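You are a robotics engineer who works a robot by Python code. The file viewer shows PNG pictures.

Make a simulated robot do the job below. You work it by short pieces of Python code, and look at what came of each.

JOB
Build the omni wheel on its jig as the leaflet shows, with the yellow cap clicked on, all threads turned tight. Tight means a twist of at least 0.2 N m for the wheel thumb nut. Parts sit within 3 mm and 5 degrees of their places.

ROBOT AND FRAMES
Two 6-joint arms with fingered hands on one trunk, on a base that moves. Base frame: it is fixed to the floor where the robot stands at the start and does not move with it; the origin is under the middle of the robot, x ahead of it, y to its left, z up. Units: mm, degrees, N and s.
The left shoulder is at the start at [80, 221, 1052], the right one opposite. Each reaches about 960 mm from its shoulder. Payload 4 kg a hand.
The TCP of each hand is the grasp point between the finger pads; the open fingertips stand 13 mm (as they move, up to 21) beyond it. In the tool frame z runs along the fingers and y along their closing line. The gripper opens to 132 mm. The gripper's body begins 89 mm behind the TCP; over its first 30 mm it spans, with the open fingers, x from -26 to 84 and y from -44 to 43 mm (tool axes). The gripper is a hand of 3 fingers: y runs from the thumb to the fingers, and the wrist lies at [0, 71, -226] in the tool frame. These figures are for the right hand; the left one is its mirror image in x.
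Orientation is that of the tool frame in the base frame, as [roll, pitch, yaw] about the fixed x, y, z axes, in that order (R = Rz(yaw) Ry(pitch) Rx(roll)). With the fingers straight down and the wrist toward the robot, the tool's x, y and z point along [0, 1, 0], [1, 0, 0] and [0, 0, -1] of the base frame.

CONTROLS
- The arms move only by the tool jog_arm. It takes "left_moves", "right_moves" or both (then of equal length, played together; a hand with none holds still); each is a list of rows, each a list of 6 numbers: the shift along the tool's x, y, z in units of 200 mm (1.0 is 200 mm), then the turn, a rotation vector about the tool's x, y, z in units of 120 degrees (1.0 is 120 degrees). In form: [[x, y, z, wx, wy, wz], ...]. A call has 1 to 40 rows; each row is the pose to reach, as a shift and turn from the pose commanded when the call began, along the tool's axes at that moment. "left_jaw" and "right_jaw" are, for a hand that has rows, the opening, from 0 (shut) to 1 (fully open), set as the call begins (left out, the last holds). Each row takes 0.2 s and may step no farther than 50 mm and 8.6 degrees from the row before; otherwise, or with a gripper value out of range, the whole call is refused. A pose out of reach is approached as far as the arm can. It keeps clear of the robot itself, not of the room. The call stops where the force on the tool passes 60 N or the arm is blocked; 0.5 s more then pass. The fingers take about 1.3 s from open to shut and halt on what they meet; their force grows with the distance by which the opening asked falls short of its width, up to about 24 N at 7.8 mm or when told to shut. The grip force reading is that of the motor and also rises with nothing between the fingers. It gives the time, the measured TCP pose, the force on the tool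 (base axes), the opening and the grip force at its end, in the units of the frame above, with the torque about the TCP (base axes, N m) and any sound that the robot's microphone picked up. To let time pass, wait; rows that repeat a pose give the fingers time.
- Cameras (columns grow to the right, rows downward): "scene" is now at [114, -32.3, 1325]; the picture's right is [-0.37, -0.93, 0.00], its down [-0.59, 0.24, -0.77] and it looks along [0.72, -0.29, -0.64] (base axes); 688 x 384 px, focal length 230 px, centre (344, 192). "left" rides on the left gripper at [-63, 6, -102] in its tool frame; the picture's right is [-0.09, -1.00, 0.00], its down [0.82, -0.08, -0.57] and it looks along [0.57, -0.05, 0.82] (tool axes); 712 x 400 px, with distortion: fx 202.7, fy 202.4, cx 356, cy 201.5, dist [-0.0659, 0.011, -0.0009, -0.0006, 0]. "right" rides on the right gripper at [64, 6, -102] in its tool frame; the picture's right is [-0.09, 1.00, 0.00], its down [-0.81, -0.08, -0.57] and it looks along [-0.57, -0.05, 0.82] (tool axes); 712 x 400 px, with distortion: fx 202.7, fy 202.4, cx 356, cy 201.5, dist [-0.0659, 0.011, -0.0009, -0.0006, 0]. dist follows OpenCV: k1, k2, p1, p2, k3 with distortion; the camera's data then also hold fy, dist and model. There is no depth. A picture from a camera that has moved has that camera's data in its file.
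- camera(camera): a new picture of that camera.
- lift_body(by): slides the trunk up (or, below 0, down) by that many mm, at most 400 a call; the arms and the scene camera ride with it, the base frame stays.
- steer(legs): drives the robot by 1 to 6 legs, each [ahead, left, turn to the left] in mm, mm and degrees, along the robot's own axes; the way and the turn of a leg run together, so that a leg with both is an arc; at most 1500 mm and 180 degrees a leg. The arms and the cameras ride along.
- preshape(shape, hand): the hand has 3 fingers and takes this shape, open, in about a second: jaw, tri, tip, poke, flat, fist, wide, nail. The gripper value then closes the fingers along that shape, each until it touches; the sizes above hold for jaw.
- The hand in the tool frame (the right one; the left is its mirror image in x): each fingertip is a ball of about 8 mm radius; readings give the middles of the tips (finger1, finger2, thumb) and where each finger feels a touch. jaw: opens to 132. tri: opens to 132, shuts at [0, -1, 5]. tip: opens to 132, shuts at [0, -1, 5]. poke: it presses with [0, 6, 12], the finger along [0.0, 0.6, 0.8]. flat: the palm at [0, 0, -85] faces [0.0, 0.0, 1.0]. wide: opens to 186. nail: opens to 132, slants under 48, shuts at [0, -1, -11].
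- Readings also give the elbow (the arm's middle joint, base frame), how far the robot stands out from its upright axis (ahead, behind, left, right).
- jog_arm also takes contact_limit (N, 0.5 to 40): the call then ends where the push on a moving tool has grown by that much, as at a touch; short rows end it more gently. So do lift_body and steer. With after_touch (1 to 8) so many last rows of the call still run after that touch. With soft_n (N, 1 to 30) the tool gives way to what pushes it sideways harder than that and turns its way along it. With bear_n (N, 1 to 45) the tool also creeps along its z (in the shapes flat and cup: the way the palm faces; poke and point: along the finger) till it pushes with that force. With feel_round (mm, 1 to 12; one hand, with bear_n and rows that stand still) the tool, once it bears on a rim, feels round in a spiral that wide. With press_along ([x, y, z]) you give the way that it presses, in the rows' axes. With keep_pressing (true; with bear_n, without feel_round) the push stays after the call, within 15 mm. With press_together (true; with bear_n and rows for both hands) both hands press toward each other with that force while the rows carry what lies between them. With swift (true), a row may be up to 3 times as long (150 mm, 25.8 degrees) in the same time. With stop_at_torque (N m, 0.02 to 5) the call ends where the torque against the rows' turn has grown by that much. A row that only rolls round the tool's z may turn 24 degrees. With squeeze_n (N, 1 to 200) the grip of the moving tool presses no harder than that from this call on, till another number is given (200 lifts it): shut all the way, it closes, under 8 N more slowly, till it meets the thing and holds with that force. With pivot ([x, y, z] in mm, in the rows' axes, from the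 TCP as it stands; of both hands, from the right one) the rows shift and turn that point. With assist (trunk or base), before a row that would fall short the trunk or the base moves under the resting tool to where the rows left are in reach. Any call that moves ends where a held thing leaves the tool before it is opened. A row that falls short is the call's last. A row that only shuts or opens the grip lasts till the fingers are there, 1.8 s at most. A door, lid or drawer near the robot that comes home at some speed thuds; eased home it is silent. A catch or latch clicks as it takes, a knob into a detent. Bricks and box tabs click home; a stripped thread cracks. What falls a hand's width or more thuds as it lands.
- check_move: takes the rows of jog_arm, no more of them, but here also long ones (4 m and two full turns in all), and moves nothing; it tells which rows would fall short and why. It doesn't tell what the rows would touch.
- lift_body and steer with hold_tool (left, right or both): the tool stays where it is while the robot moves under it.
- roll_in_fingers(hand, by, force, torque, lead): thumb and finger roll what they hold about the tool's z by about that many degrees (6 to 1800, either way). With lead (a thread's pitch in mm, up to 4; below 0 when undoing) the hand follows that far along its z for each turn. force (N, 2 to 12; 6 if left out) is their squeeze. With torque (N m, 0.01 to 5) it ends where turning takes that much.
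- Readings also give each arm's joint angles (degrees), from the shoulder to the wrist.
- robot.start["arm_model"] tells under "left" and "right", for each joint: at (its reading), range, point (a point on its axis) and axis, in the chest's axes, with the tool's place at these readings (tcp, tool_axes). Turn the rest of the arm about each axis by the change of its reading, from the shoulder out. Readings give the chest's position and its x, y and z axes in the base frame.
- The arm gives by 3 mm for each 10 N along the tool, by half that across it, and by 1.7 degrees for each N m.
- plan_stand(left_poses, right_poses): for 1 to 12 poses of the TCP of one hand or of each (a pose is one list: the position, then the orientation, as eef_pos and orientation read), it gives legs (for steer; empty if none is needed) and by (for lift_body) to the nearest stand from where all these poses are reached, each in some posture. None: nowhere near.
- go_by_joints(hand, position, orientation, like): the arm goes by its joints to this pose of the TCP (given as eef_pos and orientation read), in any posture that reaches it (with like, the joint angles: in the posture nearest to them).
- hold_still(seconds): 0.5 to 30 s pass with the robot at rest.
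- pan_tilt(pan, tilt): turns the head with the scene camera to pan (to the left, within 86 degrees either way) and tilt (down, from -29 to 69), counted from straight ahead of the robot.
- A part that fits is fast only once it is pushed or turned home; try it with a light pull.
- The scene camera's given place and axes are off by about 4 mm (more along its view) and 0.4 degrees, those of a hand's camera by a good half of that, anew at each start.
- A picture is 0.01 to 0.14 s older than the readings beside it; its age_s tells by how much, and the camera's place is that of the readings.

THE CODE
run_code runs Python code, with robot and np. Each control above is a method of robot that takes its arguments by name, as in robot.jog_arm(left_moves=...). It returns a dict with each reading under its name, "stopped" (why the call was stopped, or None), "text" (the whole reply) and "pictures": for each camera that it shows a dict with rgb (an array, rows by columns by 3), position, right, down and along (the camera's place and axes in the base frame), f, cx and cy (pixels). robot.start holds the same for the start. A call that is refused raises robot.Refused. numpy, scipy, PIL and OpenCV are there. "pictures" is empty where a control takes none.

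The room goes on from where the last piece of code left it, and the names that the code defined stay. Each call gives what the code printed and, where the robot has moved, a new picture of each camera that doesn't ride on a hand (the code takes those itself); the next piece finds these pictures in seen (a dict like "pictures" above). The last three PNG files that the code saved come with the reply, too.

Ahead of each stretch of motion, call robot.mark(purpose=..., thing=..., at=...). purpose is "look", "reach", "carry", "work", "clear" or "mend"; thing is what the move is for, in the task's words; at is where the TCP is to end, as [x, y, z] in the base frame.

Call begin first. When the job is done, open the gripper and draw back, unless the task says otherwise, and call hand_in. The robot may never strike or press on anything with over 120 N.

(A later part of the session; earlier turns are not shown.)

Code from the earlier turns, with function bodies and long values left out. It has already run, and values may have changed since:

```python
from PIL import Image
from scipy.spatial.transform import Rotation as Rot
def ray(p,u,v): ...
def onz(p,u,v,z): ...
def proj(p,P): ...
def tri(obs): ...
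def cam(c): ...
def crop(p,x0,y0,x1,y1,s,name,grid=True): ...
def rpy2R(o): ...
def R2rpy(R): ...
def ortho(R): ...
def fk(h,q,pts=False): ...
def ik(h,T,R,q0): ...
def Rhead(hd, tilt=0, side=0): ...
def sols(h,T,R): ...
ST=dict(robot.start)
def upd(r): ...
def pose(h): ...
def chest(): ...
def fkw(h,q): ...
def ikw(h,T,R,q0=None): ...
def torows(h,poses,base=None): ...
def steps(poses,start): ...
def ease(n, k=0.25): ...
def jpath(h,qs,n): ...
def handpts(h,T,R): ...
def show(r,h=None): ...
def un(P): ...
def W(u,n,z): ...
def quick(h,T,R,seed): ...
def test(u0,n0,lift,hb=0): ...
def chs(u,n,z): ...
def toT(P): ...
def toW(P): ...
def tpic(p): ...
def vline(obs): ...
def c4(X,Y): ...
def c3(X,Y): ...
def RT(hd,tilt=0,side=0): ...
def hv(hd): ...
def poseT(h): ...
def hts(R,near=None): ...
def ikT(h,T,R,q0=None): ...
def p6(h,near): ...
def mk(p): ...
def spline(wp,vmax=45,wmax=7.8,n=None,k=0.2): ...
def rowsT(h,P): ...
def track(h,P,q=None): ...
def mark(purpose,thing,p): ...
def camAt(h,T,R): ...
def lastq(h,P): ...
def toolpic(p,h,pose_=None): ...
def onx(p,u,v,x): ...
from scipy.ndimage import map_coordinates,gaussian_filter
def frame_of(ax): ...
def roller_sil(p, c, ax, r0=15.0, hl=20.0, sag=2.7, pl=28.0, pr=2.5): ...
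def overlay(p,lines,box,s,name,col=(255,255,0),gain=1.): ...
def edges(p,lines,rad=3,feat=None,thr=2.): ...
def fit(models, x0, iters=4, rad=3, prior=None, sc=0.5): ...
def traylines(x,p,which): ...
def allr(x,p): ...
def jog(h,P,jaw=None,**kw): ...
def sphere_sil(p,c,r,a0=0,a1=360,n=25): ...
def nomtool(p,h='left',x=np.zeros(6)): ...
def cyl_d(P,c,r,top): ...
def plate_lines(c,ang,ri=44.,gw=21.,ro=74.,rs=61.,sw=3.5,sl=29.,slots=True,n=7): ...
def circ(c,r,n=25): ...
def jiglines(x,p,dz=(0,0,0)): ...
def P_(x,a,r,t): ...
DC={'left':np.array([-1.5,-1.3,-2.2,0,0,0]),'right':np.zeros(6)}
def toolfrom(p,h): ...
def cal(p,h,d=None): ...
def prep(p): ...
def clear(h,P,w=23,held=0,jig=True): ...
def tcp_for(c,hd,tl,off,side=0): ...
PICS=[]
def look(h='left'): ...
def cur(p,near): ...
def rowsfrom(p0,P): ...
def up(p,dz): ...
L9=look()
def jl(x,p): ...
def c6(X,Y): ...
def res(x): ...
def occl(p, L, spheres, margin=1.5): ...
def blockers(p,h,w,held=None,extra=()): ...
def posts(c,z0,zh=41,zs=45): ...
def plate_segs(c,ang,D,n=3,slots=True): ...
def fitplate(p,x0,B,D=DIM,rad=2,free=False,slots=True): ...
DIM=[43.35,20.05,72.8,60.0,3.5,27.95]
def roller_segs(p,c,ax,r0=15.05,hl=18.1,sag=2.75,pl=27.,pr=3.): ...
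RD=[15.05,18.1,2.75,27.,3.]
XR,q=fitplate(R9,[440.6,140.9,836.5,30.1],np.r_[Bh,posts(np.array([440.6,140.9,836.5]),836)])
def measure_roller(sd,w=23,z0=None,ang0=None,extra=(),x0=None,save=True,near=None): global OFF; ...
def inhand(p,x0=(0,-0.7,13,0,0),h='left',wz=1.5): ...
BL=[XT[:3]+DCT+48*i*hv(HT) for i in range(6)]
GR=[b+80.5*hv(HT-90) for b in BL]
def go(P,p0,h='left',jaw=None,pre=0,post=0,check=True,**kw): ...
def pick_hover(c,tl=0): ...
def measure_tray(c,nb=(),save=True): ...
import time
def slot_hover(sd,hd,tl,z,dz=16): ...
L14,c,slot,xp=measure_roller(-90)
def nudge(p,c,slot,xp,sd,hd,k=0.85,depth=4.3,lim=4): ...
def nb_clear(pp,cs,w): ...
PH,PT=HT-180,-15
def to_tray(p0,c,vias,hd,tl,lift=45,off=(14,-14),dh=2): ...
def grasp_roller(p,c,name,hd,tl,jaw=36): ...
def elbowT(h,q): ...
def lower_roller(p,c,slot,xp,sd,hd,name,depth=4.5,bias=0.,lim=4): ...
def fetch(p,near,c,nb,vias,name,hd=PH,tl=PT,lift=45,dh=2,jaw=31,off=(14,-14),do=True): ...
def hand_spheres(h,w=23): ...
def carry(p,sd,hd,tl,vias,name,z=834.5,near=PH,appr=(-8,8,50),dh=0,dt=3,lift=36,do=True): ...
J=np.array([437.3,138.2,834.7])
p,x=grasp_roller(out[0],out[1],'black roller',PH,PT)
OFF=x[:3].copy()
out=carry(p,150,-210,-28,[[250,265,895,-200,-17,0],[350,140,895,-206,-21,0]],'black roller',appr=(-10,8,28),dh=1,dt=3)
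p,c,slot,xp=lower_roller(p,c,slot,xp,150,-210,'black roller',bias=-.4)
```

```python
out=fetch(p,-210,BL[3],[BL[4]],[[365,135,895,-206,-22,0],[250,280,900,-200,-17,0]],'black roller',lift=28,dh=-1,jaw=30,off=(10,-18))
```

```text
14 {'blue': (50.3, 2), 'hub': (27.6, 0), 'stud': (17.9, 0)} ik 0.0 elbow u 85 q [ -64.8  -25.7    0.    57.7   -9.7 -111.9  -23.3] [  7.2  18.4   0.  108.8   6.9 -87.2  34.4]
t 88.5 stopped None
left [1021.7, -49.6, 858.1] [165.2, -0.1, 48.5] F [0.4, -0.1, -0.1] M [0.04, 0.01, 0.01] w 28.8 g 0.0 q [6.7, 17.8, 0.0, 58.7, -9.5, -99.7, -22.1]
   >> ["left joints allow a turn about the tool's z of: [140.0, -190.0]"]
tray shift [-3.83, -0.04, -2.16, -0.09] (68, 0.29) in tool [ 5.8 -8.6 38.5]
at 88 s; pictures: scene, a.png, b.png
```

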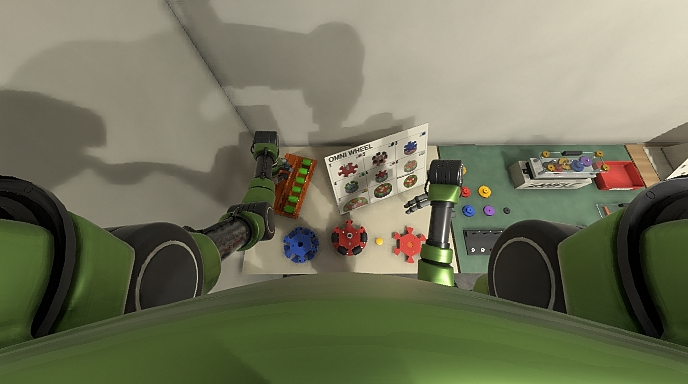

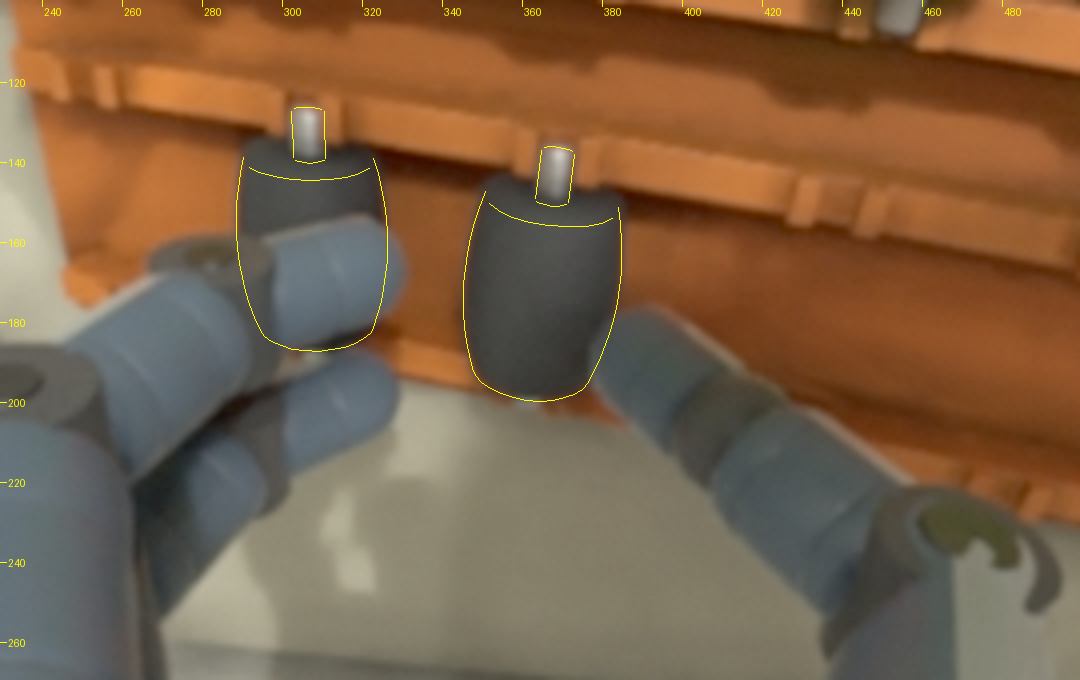

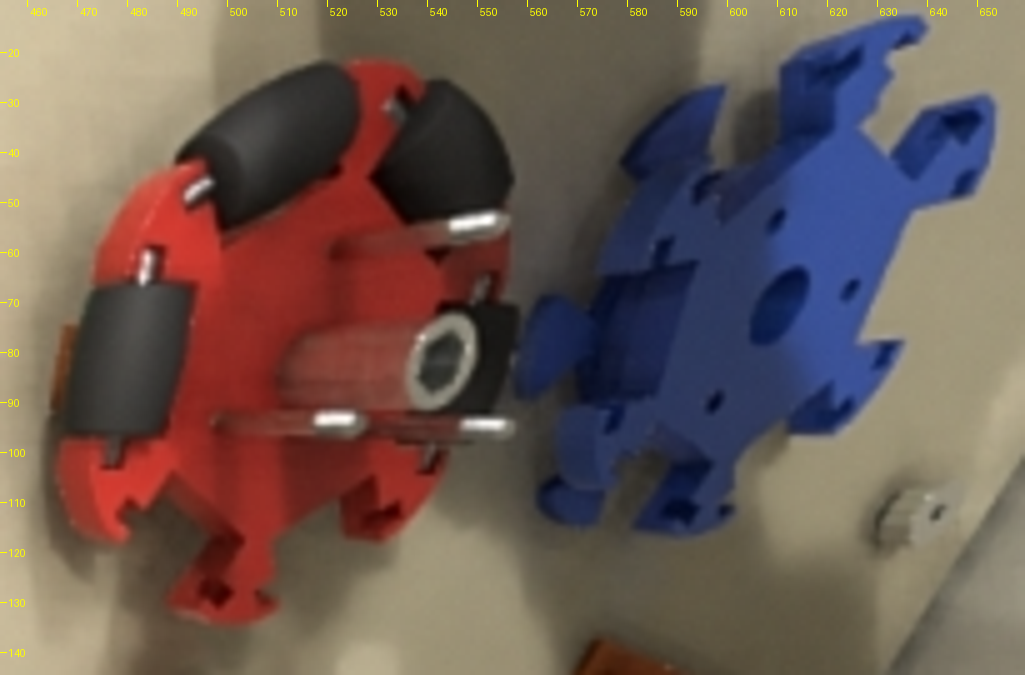

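```python
p,x=grasp_roller(out[0],out[1],'black roller',PH,PT);OFF=x[:3].copy();OFF[2]=(OFF[2]+13)/2
out=carry(p,30,-330,-30,[[215,300,895,-245,-18,0],[330,200,900,-300,-24,0]],'black roller',appr=(-12,-3,28),dh=5,dt=2)
```

```text
t 90.2 stopped None
left [1026.0, -46.7, 830.1] [164.7, -0.1, 49.0] F [0.0, -0.1, -0.2] M [-0.03, 0.01, -0.03] w 34.2 g 0.1 q [7.4, 20.3, 0.0, 50.1, -9.4, -93.3, -21.1]
   >> ["left joints allow a turn about the tool's z of: [140.0, -190.0]"]
t 91.5 stopped None
left [1025.7, -45.5, 830.8] [164.8, -0.2, 49.0] F [-1.4, 0.9, 0.6] M [0.0, -0.02, 0.01] w 21.9 g 10.1 q [7.4, 20.3, 0.0, 50.1, -9.5, -93.3, -21.2]
   >> ['left_mean force: [-0.71, 0.36, 0.19]', 'left_touch: [[-9.8, 14.6, 6.9], [10.5, 11.6, 7.0], [-0.2, -14.1, 4.9]]', 'right_mean force: [0.02, -0.04, 0.02]', "left joints allow a turn about the tool's z of: [140.0, -190.0]"]
inhand [-0.18, -0.67, 12.66, -0.38, -0.21] (71, 0.17)
21 {'leaf': (37.0, 17), 'blue': (51.7, 11), 'hub': (29.9, 17), 'stud': (10.5, 17)} ik 0.0 elbow u 172 q [ -32.8  -16.4    0.    53.3  -19.9 -104.3 -115.5] [  7.4  19.7   0.  104.1  -9.1 -77.8 -21.5] seat {'leaf': (18.7, 0), 'hub': (20.9, 0), 'stud': (2.0, 0)}
t 96.2 stopped None
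left [700.9, -188.9, 864.3] [149.9, -0.3, -85.6] F [0.5, -0.6, 0.1] M [0.01, 0.01, -0.02] w 22.5 g 9.9 q [-32.8, -6.5, 0.0, 88.7, -9.0, -77.5, -115.5]
   >> ['left_touch: [[-10.3, 14.4, 7.0], [10.0, 12.4, 7.2], [0.2, -14.2, 5.6]]', "left joints allow a turn about the tool's z of: [40.0, -70.0]"]
stands out [424.0, 290.0, 319.0, 376.0] [ 197.4  -42.  1179.5]
inhand [-1.7 -0.5 11.8  0.1 -0.3] (84, 0.31) plate [438.77, 139.67, 835.57, 30.15] (88, 0.24) | off radial 0.15 tang -3.95 dz 17.50 yaw -0.07 pitch 0.45
at 96 s; pictures: scene, a.png
```

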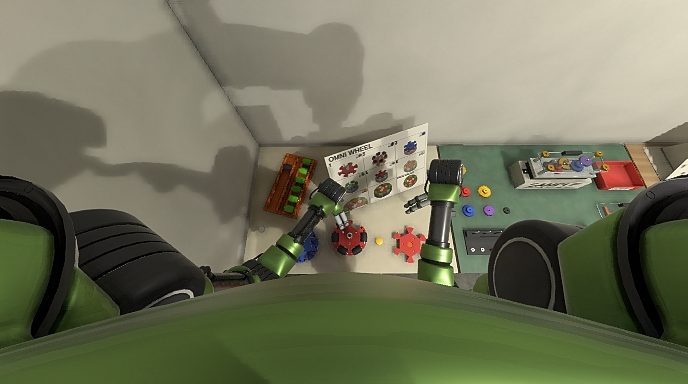

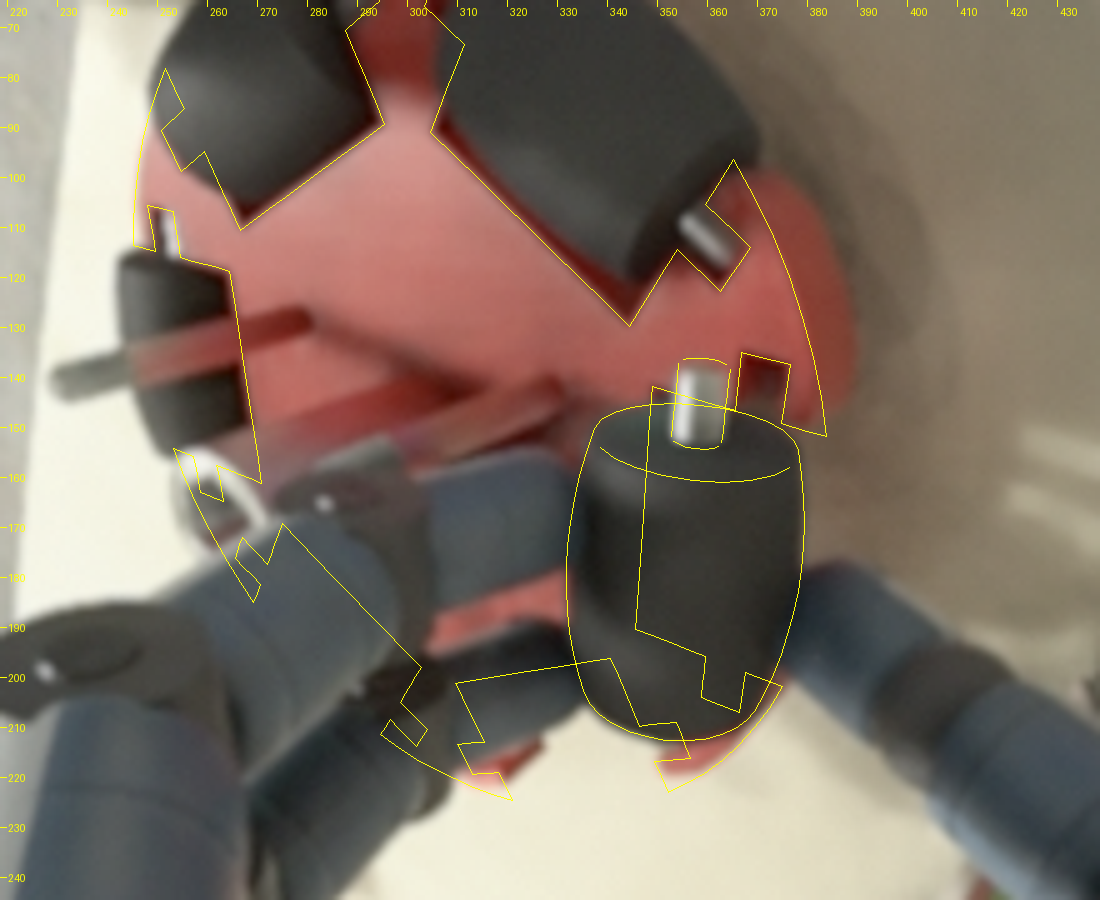

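```python
p,c,slot,xp=out
def rcheck(p,c,xp,box=(490,70,590,170),z0=None):
    global XR
    Rp=look('right');pc=cal(p,'left');pc['T'],pc['R']=toolfrom(p,'left')
    Bh=blockers(pc,'left',23,OFF);Bh[:,:3]+=XR[:3]-xp[:3]
    XR,q=fitplate(Rp,XR,np.r_[Bh,posts(np.r_[XR[:2],835],XR[2])]);print('right plate',XR,q)
    cR=c-xp[:3]+XR[:3]
    a=overlay(Rp,plate_lines(XR[:3],XR[3],*DIM)+roller_sil(Rp,cR,pc['R'][:,0],*RD),box,7,'b.png',gain=1.5);b=crop(Rp,*box,7,'b.png')
    M=Image.new('RGB',(a.width*2,a.height));M.paste(a,(0,0));M.paste(b,(a.width,0));M.save('b.png')
rcheck(p,c,xp)
```

```text
right plate [439.4 140.8 837.1  30.2] (171, 0.24)
at 96 s; pictures: b.png
```

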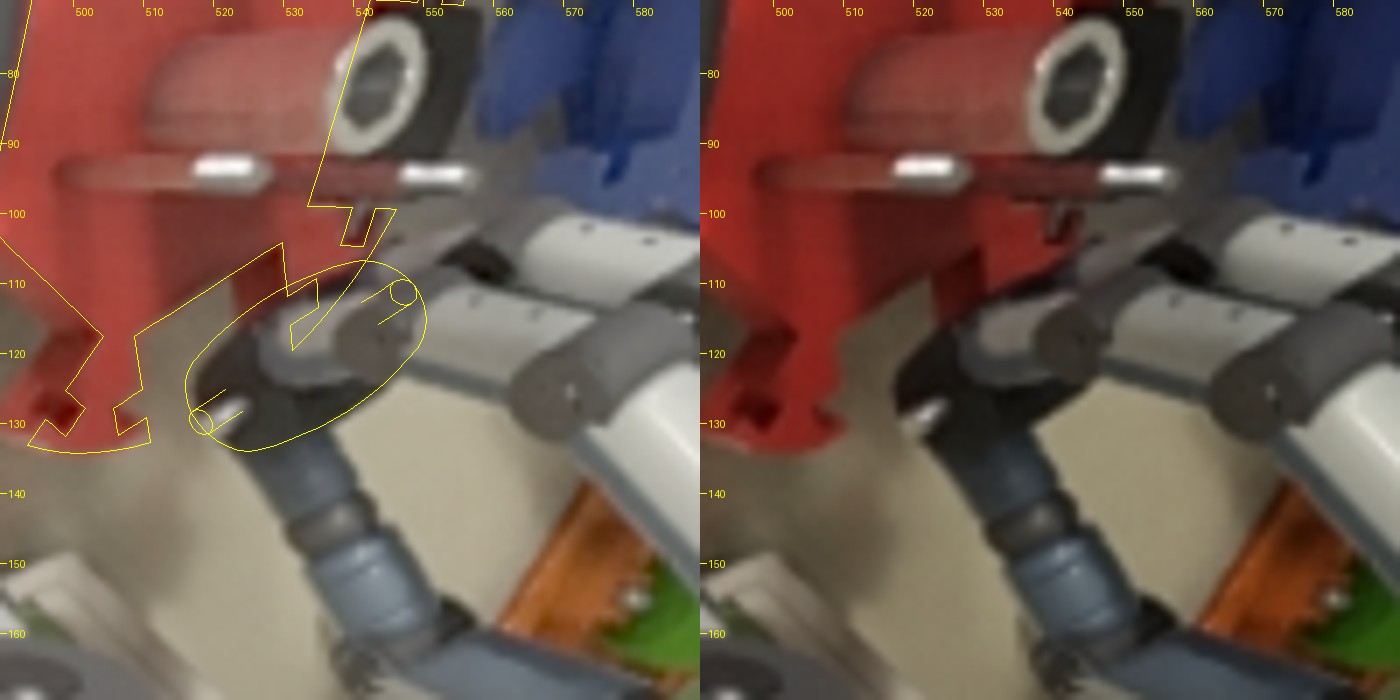

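```python
p,c,slot,xp=lower_roller(p,c+0.5*hv(-60),slot,xp,30,-330,'black roller',bias=-.2)
```

```text
t 98.1 stopped None
left [699.4, -191.2, 843.9] [149.9, -0.1, -85.6] F [0.6, 0.1, 1.2] M [0.0, -0.02, 0.01] w 22.5 g 10.2 q [-33.2, -5.0, 0.0, 83.6, -9.2, -74.1, -114.5]
   >> ['left_touch: [[-10.1, 13.6, 7.1], [9.9, 11.9, 7.0], [-0.2, -14.2, 5.2]]', "left joints allow a turn about the tool's z of: [40.0, -80.0]"]
inhand [-1.6 -0.3 11.5  0.2 -0.9] (77, 0.23) plate [437.98, 139.4, 835.52, 30.11] (95, 0.18) | off radial -0.42 tang -0.63 dz -2.83 yaw 0.12 pitch 0.93
at 98 s; pictures: scene, a.png
```

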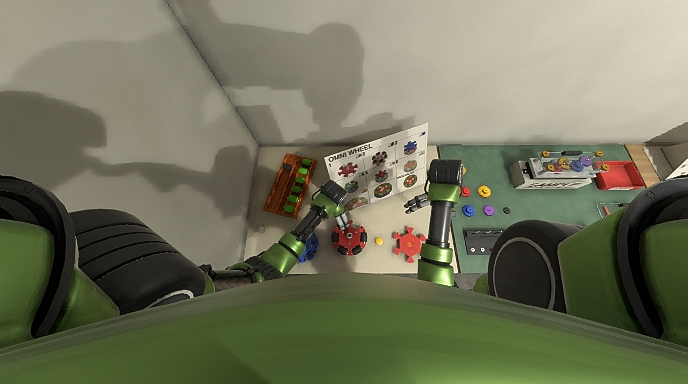

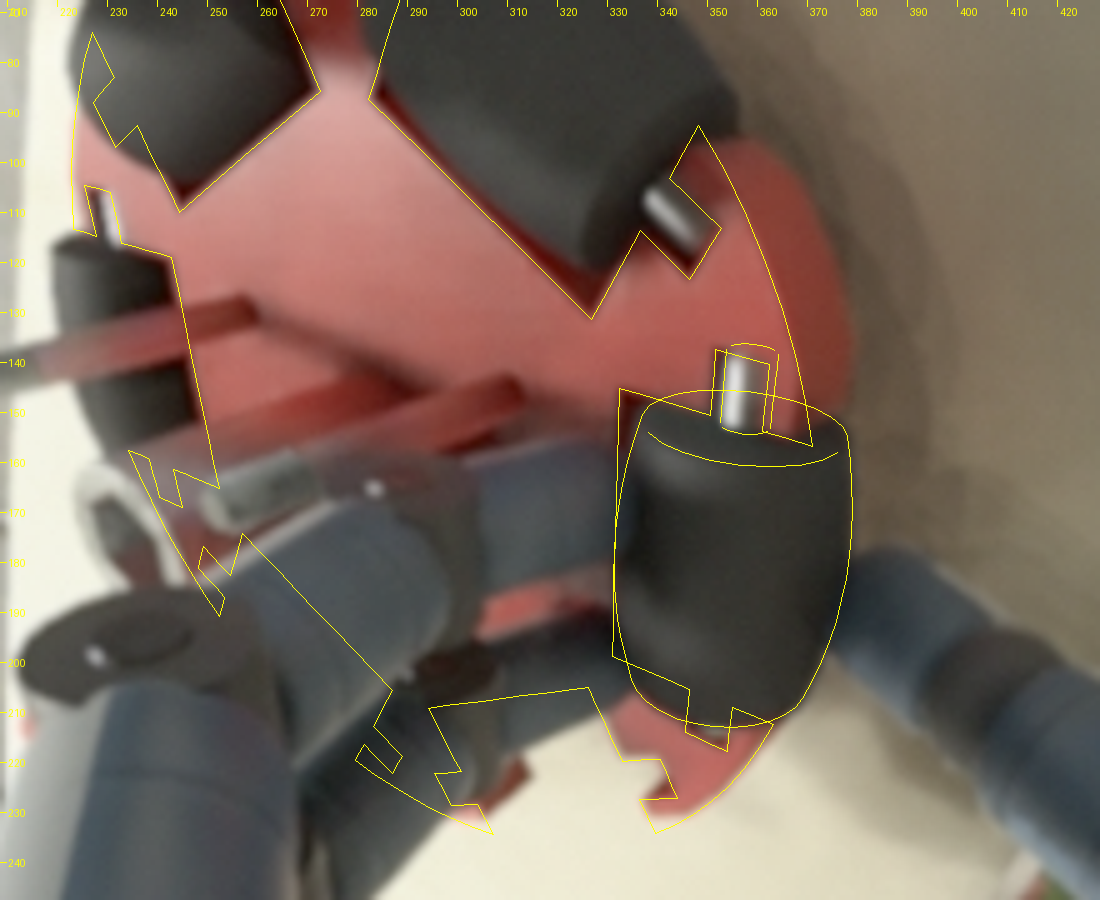

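```python
out=fetch(p,-330,BL[4],[GR[4],GR[3]],[[345,195,897,-305,-25,0],[220,320,900,-245,-18,0]],'black roller',lift=32,dh=-3,jaw=31,off=(6,-18))
```

```text
21 {'leaf': (53.4, 0), 'wall': (58.4, 18), 'blue': (58.7, 4), 'hub': (41.3, 0), 'stud': (22.8, 0)} ik 0.0 elbow u 171 q [ -33.   -16.7    0.    42.6  -19.8 -105.1 -115. ] [  5.2  27.9   0.  104.1  -8.5 -76.3 -19.4]
t 103.8 stopped None
left [1056.4, -80.5, 859.3] [164.8, 0.3, 48.7] F [-0.3, 0.0, -0.1] M [0.01, -0.01, 0.02] w 29.6 g 0.3 q [5.0, 26.9, 0.0, 45.0, -8.3, -95.4, -19.5]
   >> ["left joints allow a turn about the tool's z of: [140.0, -190.0]"]
tray shift [-2.29, 1.61, -0.12, -0.28] (152, 0.42) in tool [ 5.2 -7.  39.5]
at 104 s; pictures: scene, a.png, b.png
```

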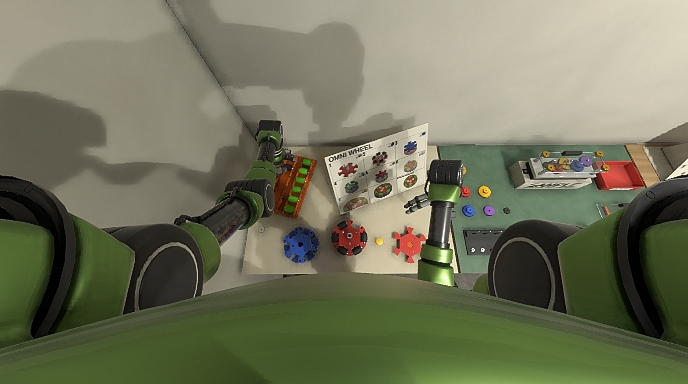

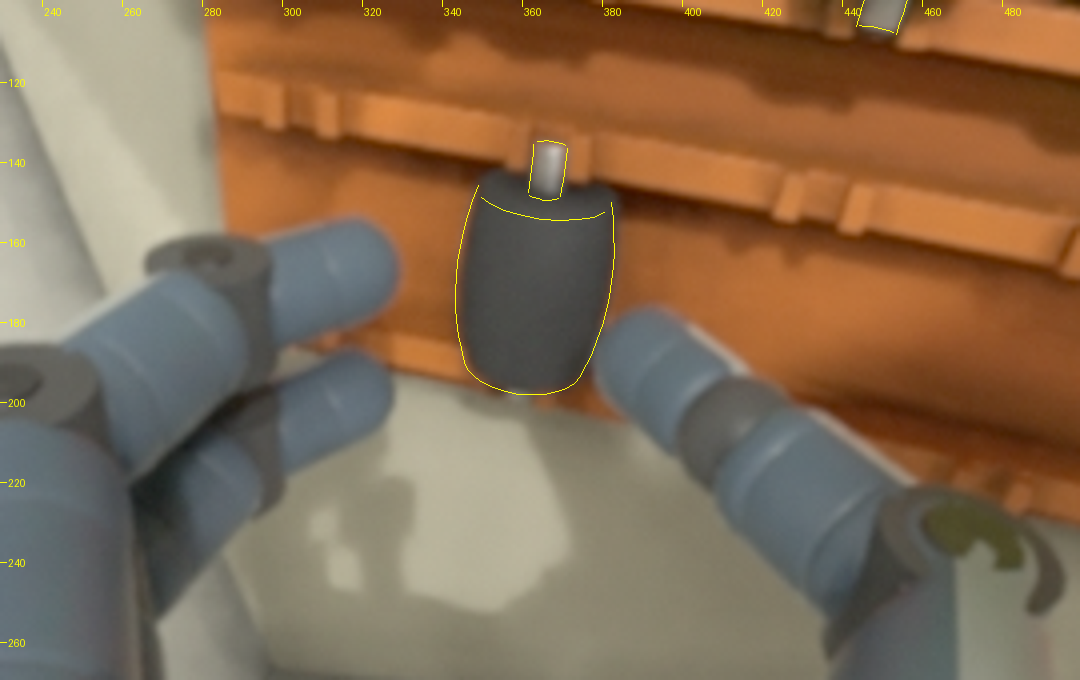

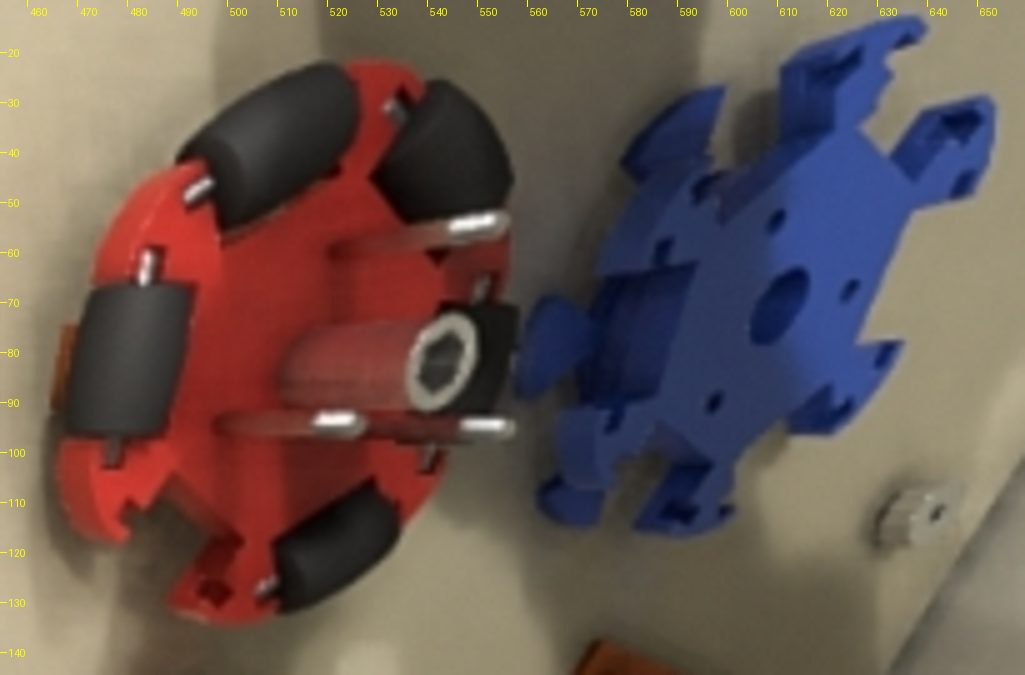

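```python
p,x=grasp_roller(out[0],out[1],'black roller',PH,PT);OFF=x[:3].copy();OFF[2]=(OFF[2]+13)/2
out=carry(p,-30,-390,-30,[[215,350,895,-250,-18,0],[330,215,910,-320,-22,0],[425,192,912,-368,-26,0]],'black roller',appr=(-8,0,26),dh=4,dt=1)
```

```text
t 105.6 stopped None
left [1062.9, -78.4, 829.7] [164.9, 0.3, 48.7] F [-0.1, 0.5, -0.4] M [-0.03, -0.02, 0.0] w 33.9 g 0.0 q [5.5, 34.1, 0.0, 26.8, -8.5, -84.4, -18.4]
   >> ["left joints allow a turn about the tool's z of: [140.0, -190.0]"]
t 106.8 stopped None
left [1061.4, -77.7, 829.8] [165.0, 0.3, 48.7] F [0.0, 0.3, -0.1] M [-0.02, 0.04, -0.03] w 22.0 g 9.7 q [5.5, 34.0, 0.0, 26.9, -8.5, -84.4, -18.4]
   >> ['left_mean force: [-0.59, 0.4, 0.42]', 'left_touch: [[-10.3, 13.1, 6.2], [10.0, 11.2, 5.9], [0.2, -14.9, 4.7]]', 'right_mean force: [-0.19, 0.12, 0.16]', "left joints allow a turn about the tool's z of: [140.0, -190.0]"]
inhand [-0.19, -1.01, 12.45, -0.33, -0.21] (72, 0.2)
29 {'leaf': (44.4, 19), 'hub': (27.6, 25), 'stud': (9.1, 25)} ik 0.0 elbow u 176 q [ -46.9  -13.4    0.    33.5  -20.9 -101.1 -162.2] [  5.5  31.6   0.  103.2  -3.1 -71.1 -19. ] seat {'leaf': (38.3, 0), 'hub': (20.6, 0), 'stud': (1.5, 0)}
left hand would fall short: row 26, 27, 28, 29 (row 26: joint 6 at its end (1 is at the shoulder); short by 4.0 mm and 36.0 degrees; another posture of the arm reaches the last pose; with assist the robot looks for a place from which the rows are in reach)
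left fingertips at the last pose, as now bent (base frame): [[670.0, -225.0, 867.0], [651.0, -239.0, 866.0], [680.0, -261.0, 848.0]]
Traceback (most recent call last):
  File "code62", line 3, in <module>
    out=carry(p,-30,-390,-30,[[215,350,895,-250,-18,0],[330,215,910,-320,-22,0],[425,192,912,-368,-26,0]],'black roller',appr=(-8,0,26),dh=4,dt=1)
  File "code55", line 22, in carry
    go(P,p0);print('stands out',ST['stands out'],toT(ST['left_elbow']));time.sleep(.5)
    ~~^^^^^^
  File "code40", line 10, in go
    if 'every row is in reach' not in txt: print(txt);raise RuntimeError('reach')
                                                      ^^^^^^^^^^^^^^^^^^^^^^^^^^^
RuntimeError: reach
at 107 s; pictures: scene, a.png
```

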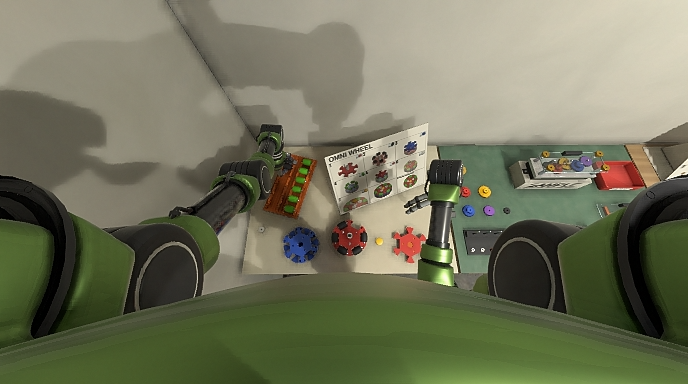

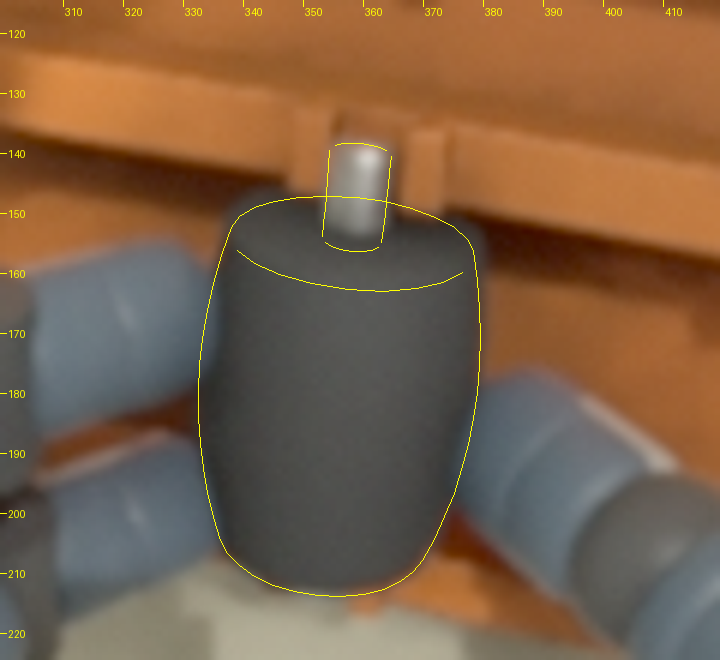

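```python
def rowsfrom(p0,P):
    T0,R0=mk(p0);out=[];prev=np.zeros(3)
    for p in P:
        v=np.degrees(Rot.from_matrix(R0.T@RT(*p[3:6])).as_rotvec());n=np.linalg.norm(v)
        if n>1e-6:
            alt=v*(1-360/n)
            if np.linalg.norm(alt-prev)<np.linalg.norm(v-prev):v=alt
        prev=v;out.append([float(a) for a in np.r_[R0.T@(p[:3]-T0)/200,v/120]])
    return out
out=carry(p,-30,-390,-30,[[215,350,895,-250,-18,0],[330,215,910,-320,-22,0],[425,192,912,-368,-26,0]],'black roller',appr=(-8,0,26),dh=4,dt=1)
```

```text
29 {'leaf': (44.4, 19), 'hub': (27.6, 25), 'stud': (9.1, 25)} ik 0.0 elbow u 176 q [ -46.9  -13.4    0.    33.5  -20.9 -101.1 -162.2] [  5.5  31.6   0.  103.2  -3.1 -71.1 -19. ] seat {'leaf': (38.3, 0), 'hub': (20.6, 0), 'stud': (1.5, 0)}
t 113.3 stopped None
left [671.2, -249.1, 861.7] [150.1, 0.3, -145.7] F [0.0, 0.6, -0.5] M [-0.01, 0.01, 0.02] w 22.6 g 10.4 q [-47.3, 5.6, 0.0, 75.1, -3.5, -70.9, -161.8]
   >> ['left_touch: [[-9.8, 13.2, 5.6], [9.9, 11.4, 6.2], [0.2, -16.0, 5.1]]', "left joints allow a turn about the tool's z of: [0.0, -110.0]"]
stands out [424.0, 290.0, 321.0, 376.0] [ 251.9    9.3 1188.2]
inhand [-1.4 -1.9 12.2 -1.3  0.1] (79, 0.21) plate [438.68, 137.84, 836.55, 30.16] (78, 0.24) | off radial -0.05 tang -1.19 dz 14.40 yaw 0.79 pitch -0.96
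at 113 s; pictures: scene, a.png
```

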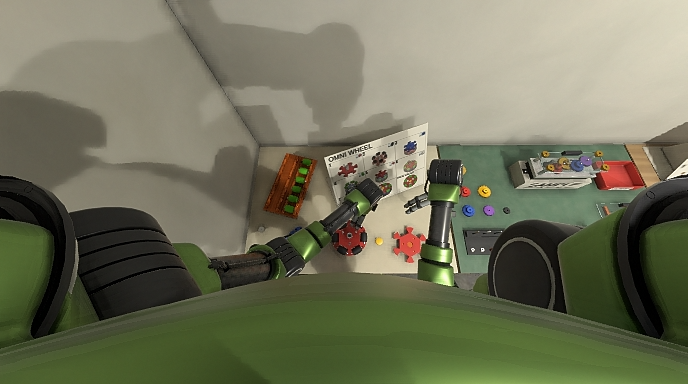

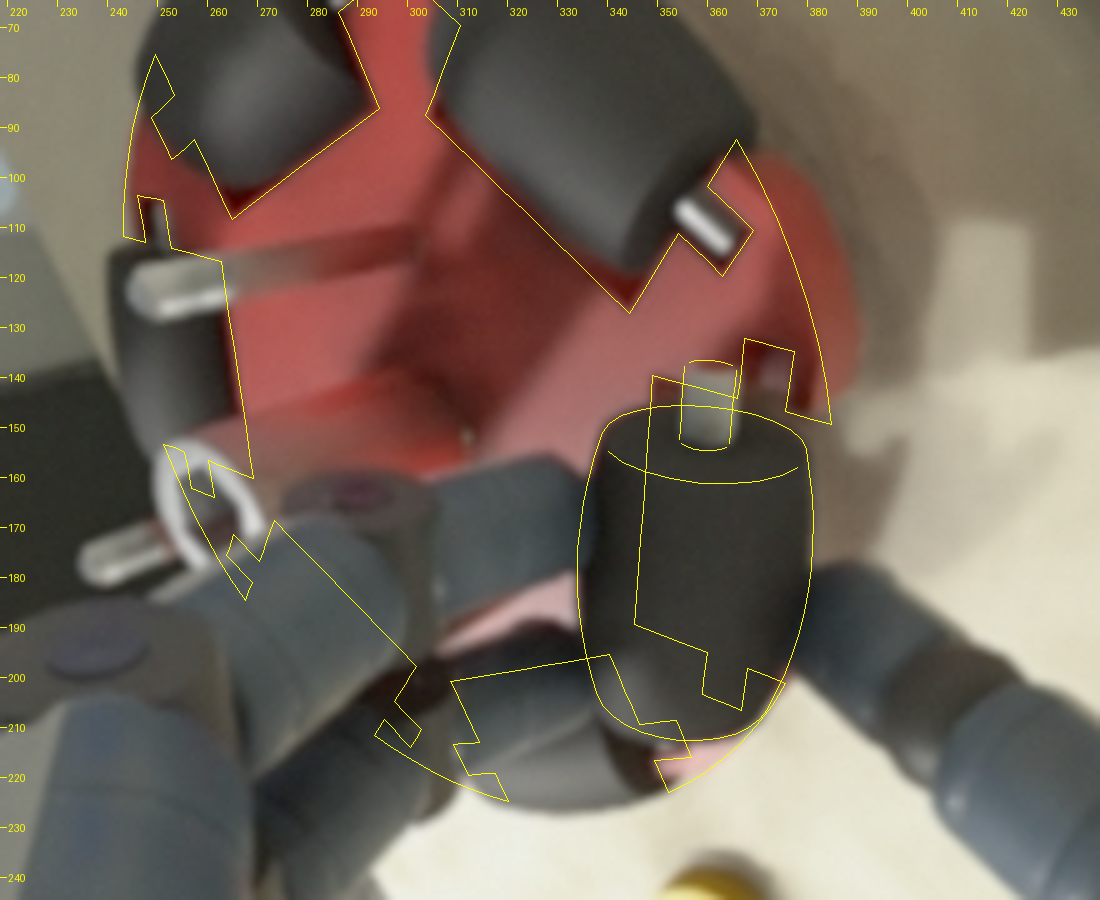

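```python
p,c,slot,xp=out
p,c,slot,xp=lower_roller(p,c+0.3*hv(-120),slot,xp,-30,-390,'black roller',bias=-.2)
PLAST=p
```

```text
t 114.8 stopped stopped in row 5 (left hand): the force on the tool changed by as much as was asked; the commanded pose now lies on the row's line, as far along as the tool got
left [670.8, -248.7, 854.3] [150.0, 0.4, -145.7] F [-0.9, -0.2, 1.0] M [0.02, 0.01, 0.03] w 22.8 g 9.9 q [-47.4, 6.1, 0.0, 73.1, -3.6, -69.7, -161.6]
   >> ['left_touch: [[-9.7, 14.3, 5.8], [9.8, 12.3, 5.8], [-0.3, -14.2, 4.8]]', "left joints allow a turn about the tool's z of: [0.0, -100.0]", "stopped in row 5 (left hand): the force on the tool changed by as much as was asked; the commanded pose now lies on the row's line, as far along as the tool got"]
inhand [-1.8 -0.9 11.7 -1.5 -0.6] (75, 0.3) plate [439.2, 139.65, 836.71, 30.29] (76, 0.23) | off radial -0.45 tang -1.15 dz 8.25 yaw 1.23 pitch -0.78
at 115 s; pictures: scene, a.png
```

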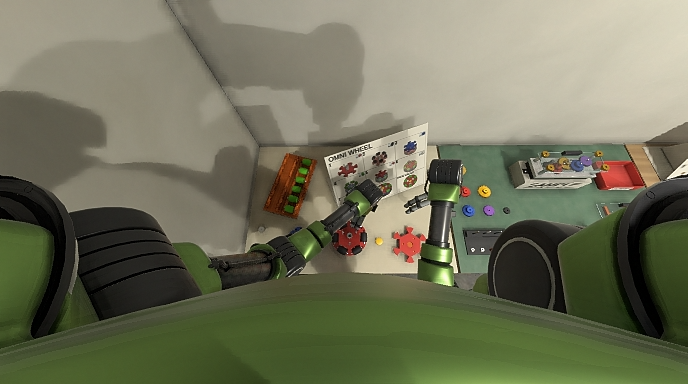

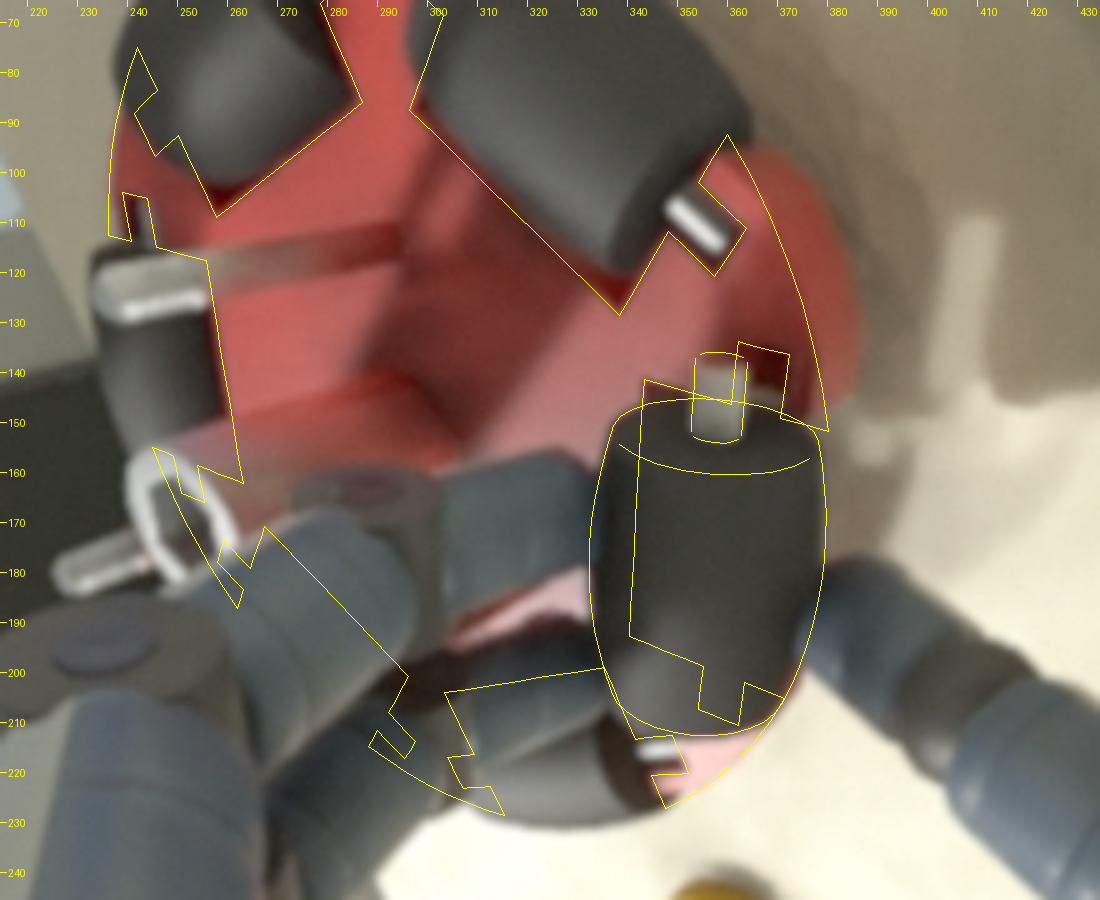

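```python
p,c,slot,xp=lower_roller(p,c-0.2*hv(-120),slot,xp,-30,-390,'black roller',bias=0)
PLAST=p
```

```text
t 116.0 stopped stopped in row 3 (left hand): the force on the tool changed by as much as was asked; the commanded pose now lies on the row's line, as far along as the tool got
left [669.8, -248.9, 853.3] [150.0, 0.4, -145.7] F [-1.7, 0.3, 2.6] M [0.03, -0.02, 0.0] w 22.8 g 10.1 q [-47.5, 6.2, 0.0, 72.8, -3.7, -69.5, -161.5]
   >> ['left_touch: [[-10.8, 14.3, 5.4], [10.4, 11.4, 6.2], [0.3, -14.1, 5.7]]', "left joints allow a turn about the tool's z of: [0.0, -100.0]", "stopped in row 3 (left hand): the force on the tool changed by as much as was asked; the commanded pose now lies on the row's line, as far along as the tool got"]
inhand [-1.9 -0.6 11.4 -2.  -0.4] (76, 0.2) plate [439.27, 138.26, 835.85, 30.29] (80, 0.23) | off radial -1.01 tang -0.37 dz 7.32 yaw 1.66 pitch -1.16
at 116 s; pictures: scene, a.png
```

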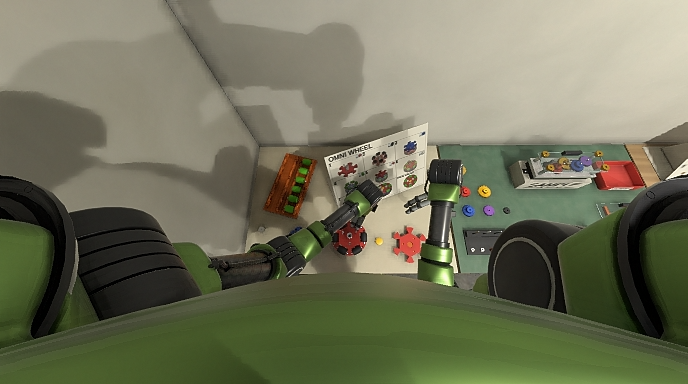

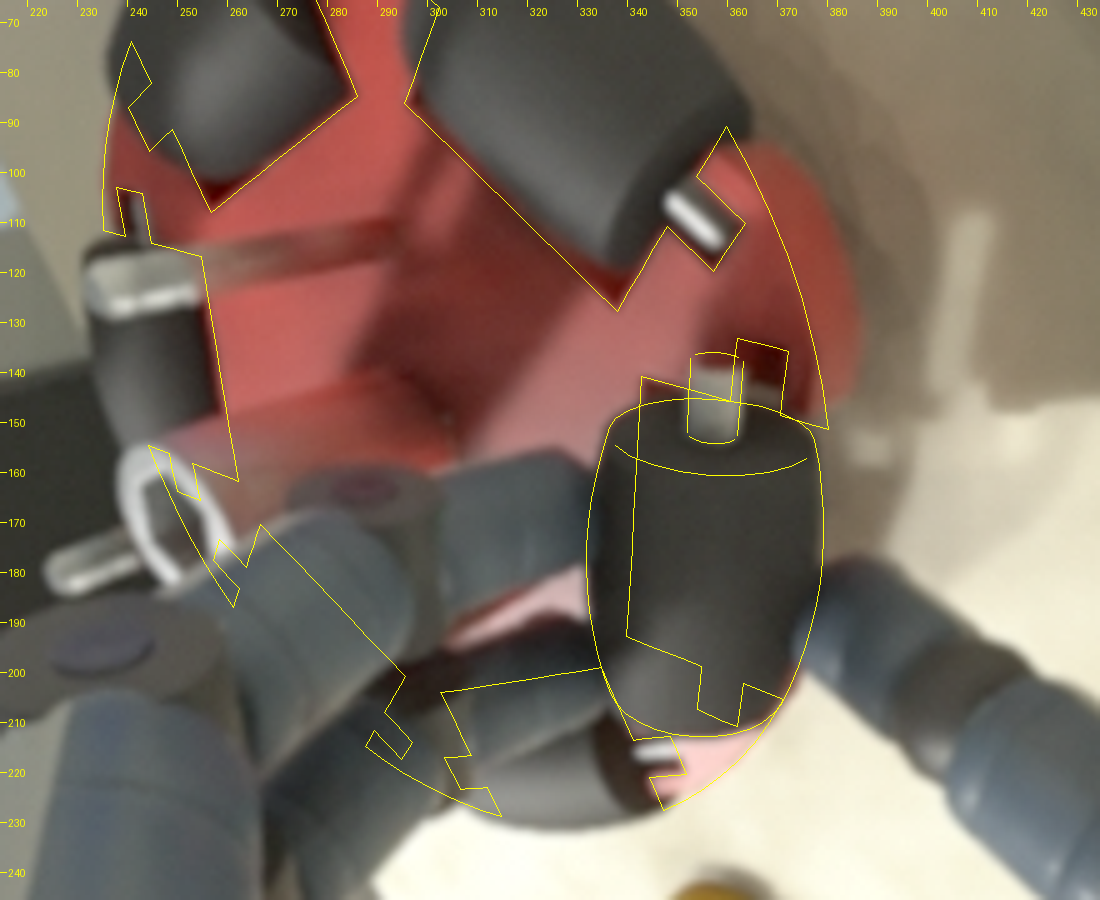

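```python
held=[q for q in PICS if q['hand']=='left' and 38<q['t']]
# pictures in which a roller hangs free in the hand
sel=[L9,L14]+[q for q in held if abs(q['t']-82.7)<.05 or abs(q['t']-96.2)<.05 or abs(q['t']-113.3)<.05 or abs(q['t']-70)<.05]
print(len(sel))
for q0_ in sel:
    q=nomtool(q0_,'left',DC['left']);q['_g']=gaussian_filter(np.asarray(q0_['rgb'],float),(.6,.6,0))
    def lf(x,q): return roller_segs(q,np.r_[x[:2],12.6],np.array([1,np.tan(np.radians(x[2])),0]),x[3],x[4],x[5],x[6],x[7])
    x,qq=fit([(lambda x:q,lf)],[1.7 if q0_ is L14 else -.7,-1,0,15,18.6,2.45,27,3.1],iters=5,rad=2.5,sc=.4);print(np.round(x,2).tolist(),qq)
overlay(q,lf(x,q),(320,125,400,225),10,'a.png',gain=1.7);
```

```text
6
[-1.54, -0.74, -0.19, 14.78, 18.14, 2.28, 25.87, 3.08] (60, 0.17)
[1.22, -1.26, 0.32, 14.62, 18.26, 2.07, 25.95, 3.23] (62, 0.27)
[-0.33, -1.26, -0.9, 14.33, 17.94, 1.93, 40.51, 2.27] (61, 0.27)
[-0.89, -2.05, -0.23, 14.47, 18.81, 2.59, 25.33, 3.36] (61, 0.25)
[-1.05, -0.64, 0.05, 14.89, 18.63, 2.47, 25.97, 3.15] (55, 0.21)
[-0.85, -1.65, 0.12, 14.87, 18.64, 2.29, 26.09, 3.27] (56, 0.17)
at 116 s; pictures: a.png
```

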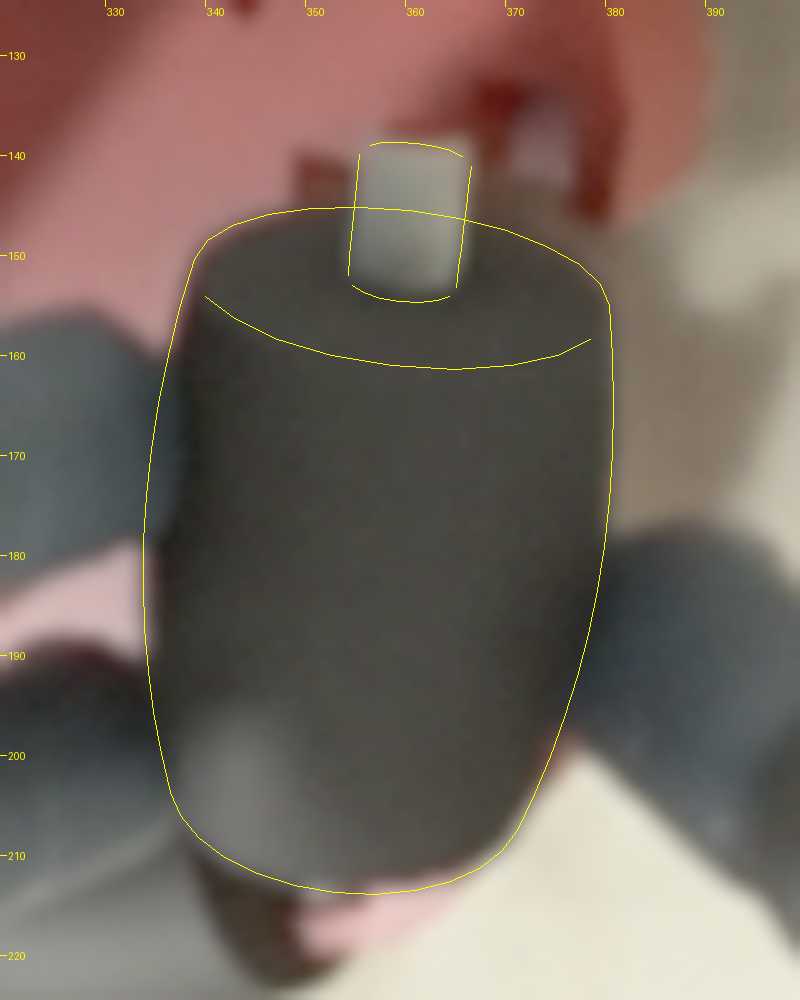

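```python
RD=[14.8,18.55,2.35,26.1,3.15];OFF[2]=12.6
p,c,slot,xp=measure_roller(-30,x0=xp,save=False)
p0=cur(p,-390);d=1.1*hv(-120)+0.3*hv(-30)
P=np.array([p0+np.r_[(d*a)[:2],z,0,0,0] for a,z in((.6,1.2),(1,1),(1,-1),(1,-4),(1,-7),(1,-9.5),(1,-11.5))])
r=go(P,p0,check=False,contact_limit=4);time.sleep(.3)
p,c,slot,xp=measure_roller(-30,x0=xp)
```

```text
inhand [-1.  -0.3 12.7 -1.  -0.1] (82, 0.21) plate [439.26, 138.27, 835.89, 30.27] (79, 0.25) | off radial -1.88 tang 0.48 dz 6.29 yaw 0.65 pitch -0.93
t 118.5 stopped stopped in row 7 (left hand): the force on the tool changed by as much as was asked; the commanded pose now lies on the row's line, as far along as the tool got
left [668.9, -250.6, 843.1] [150.1, 0.4, -145.6] F [-0.8, 0.6, 0.2] M [0.07, -0.02, -0.01] w 22.4 g 10.0 q [-47.7, 7.0, 0.0, 70.0, -3.8, -67.5, -161.2]
   >> ['left_touch: [[-11.7, 14.1, 5.7], [10.2, 11.9, 6.1], [-1.0, -13.9, 5.9]]', "left joints allow a turn about the tool's z of: [0.0, -90.0]", "stopped in row 7 (left hand): the force on the tool changed by as much as was asked; the commanded pose now lies on the row's line, as far along as the tool got"]
inhand [-0.9 -0.3 12.8 -0.9 -0.3] (84, 0.13) plate [436.89, 139.35, 836.86, 30.11] (88, 0.25) | off radial -1.19 tang 1.95 dz -3.82 yaw 0.75 pitch -0.56
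at 119 s; pictures: scene, a.png
```

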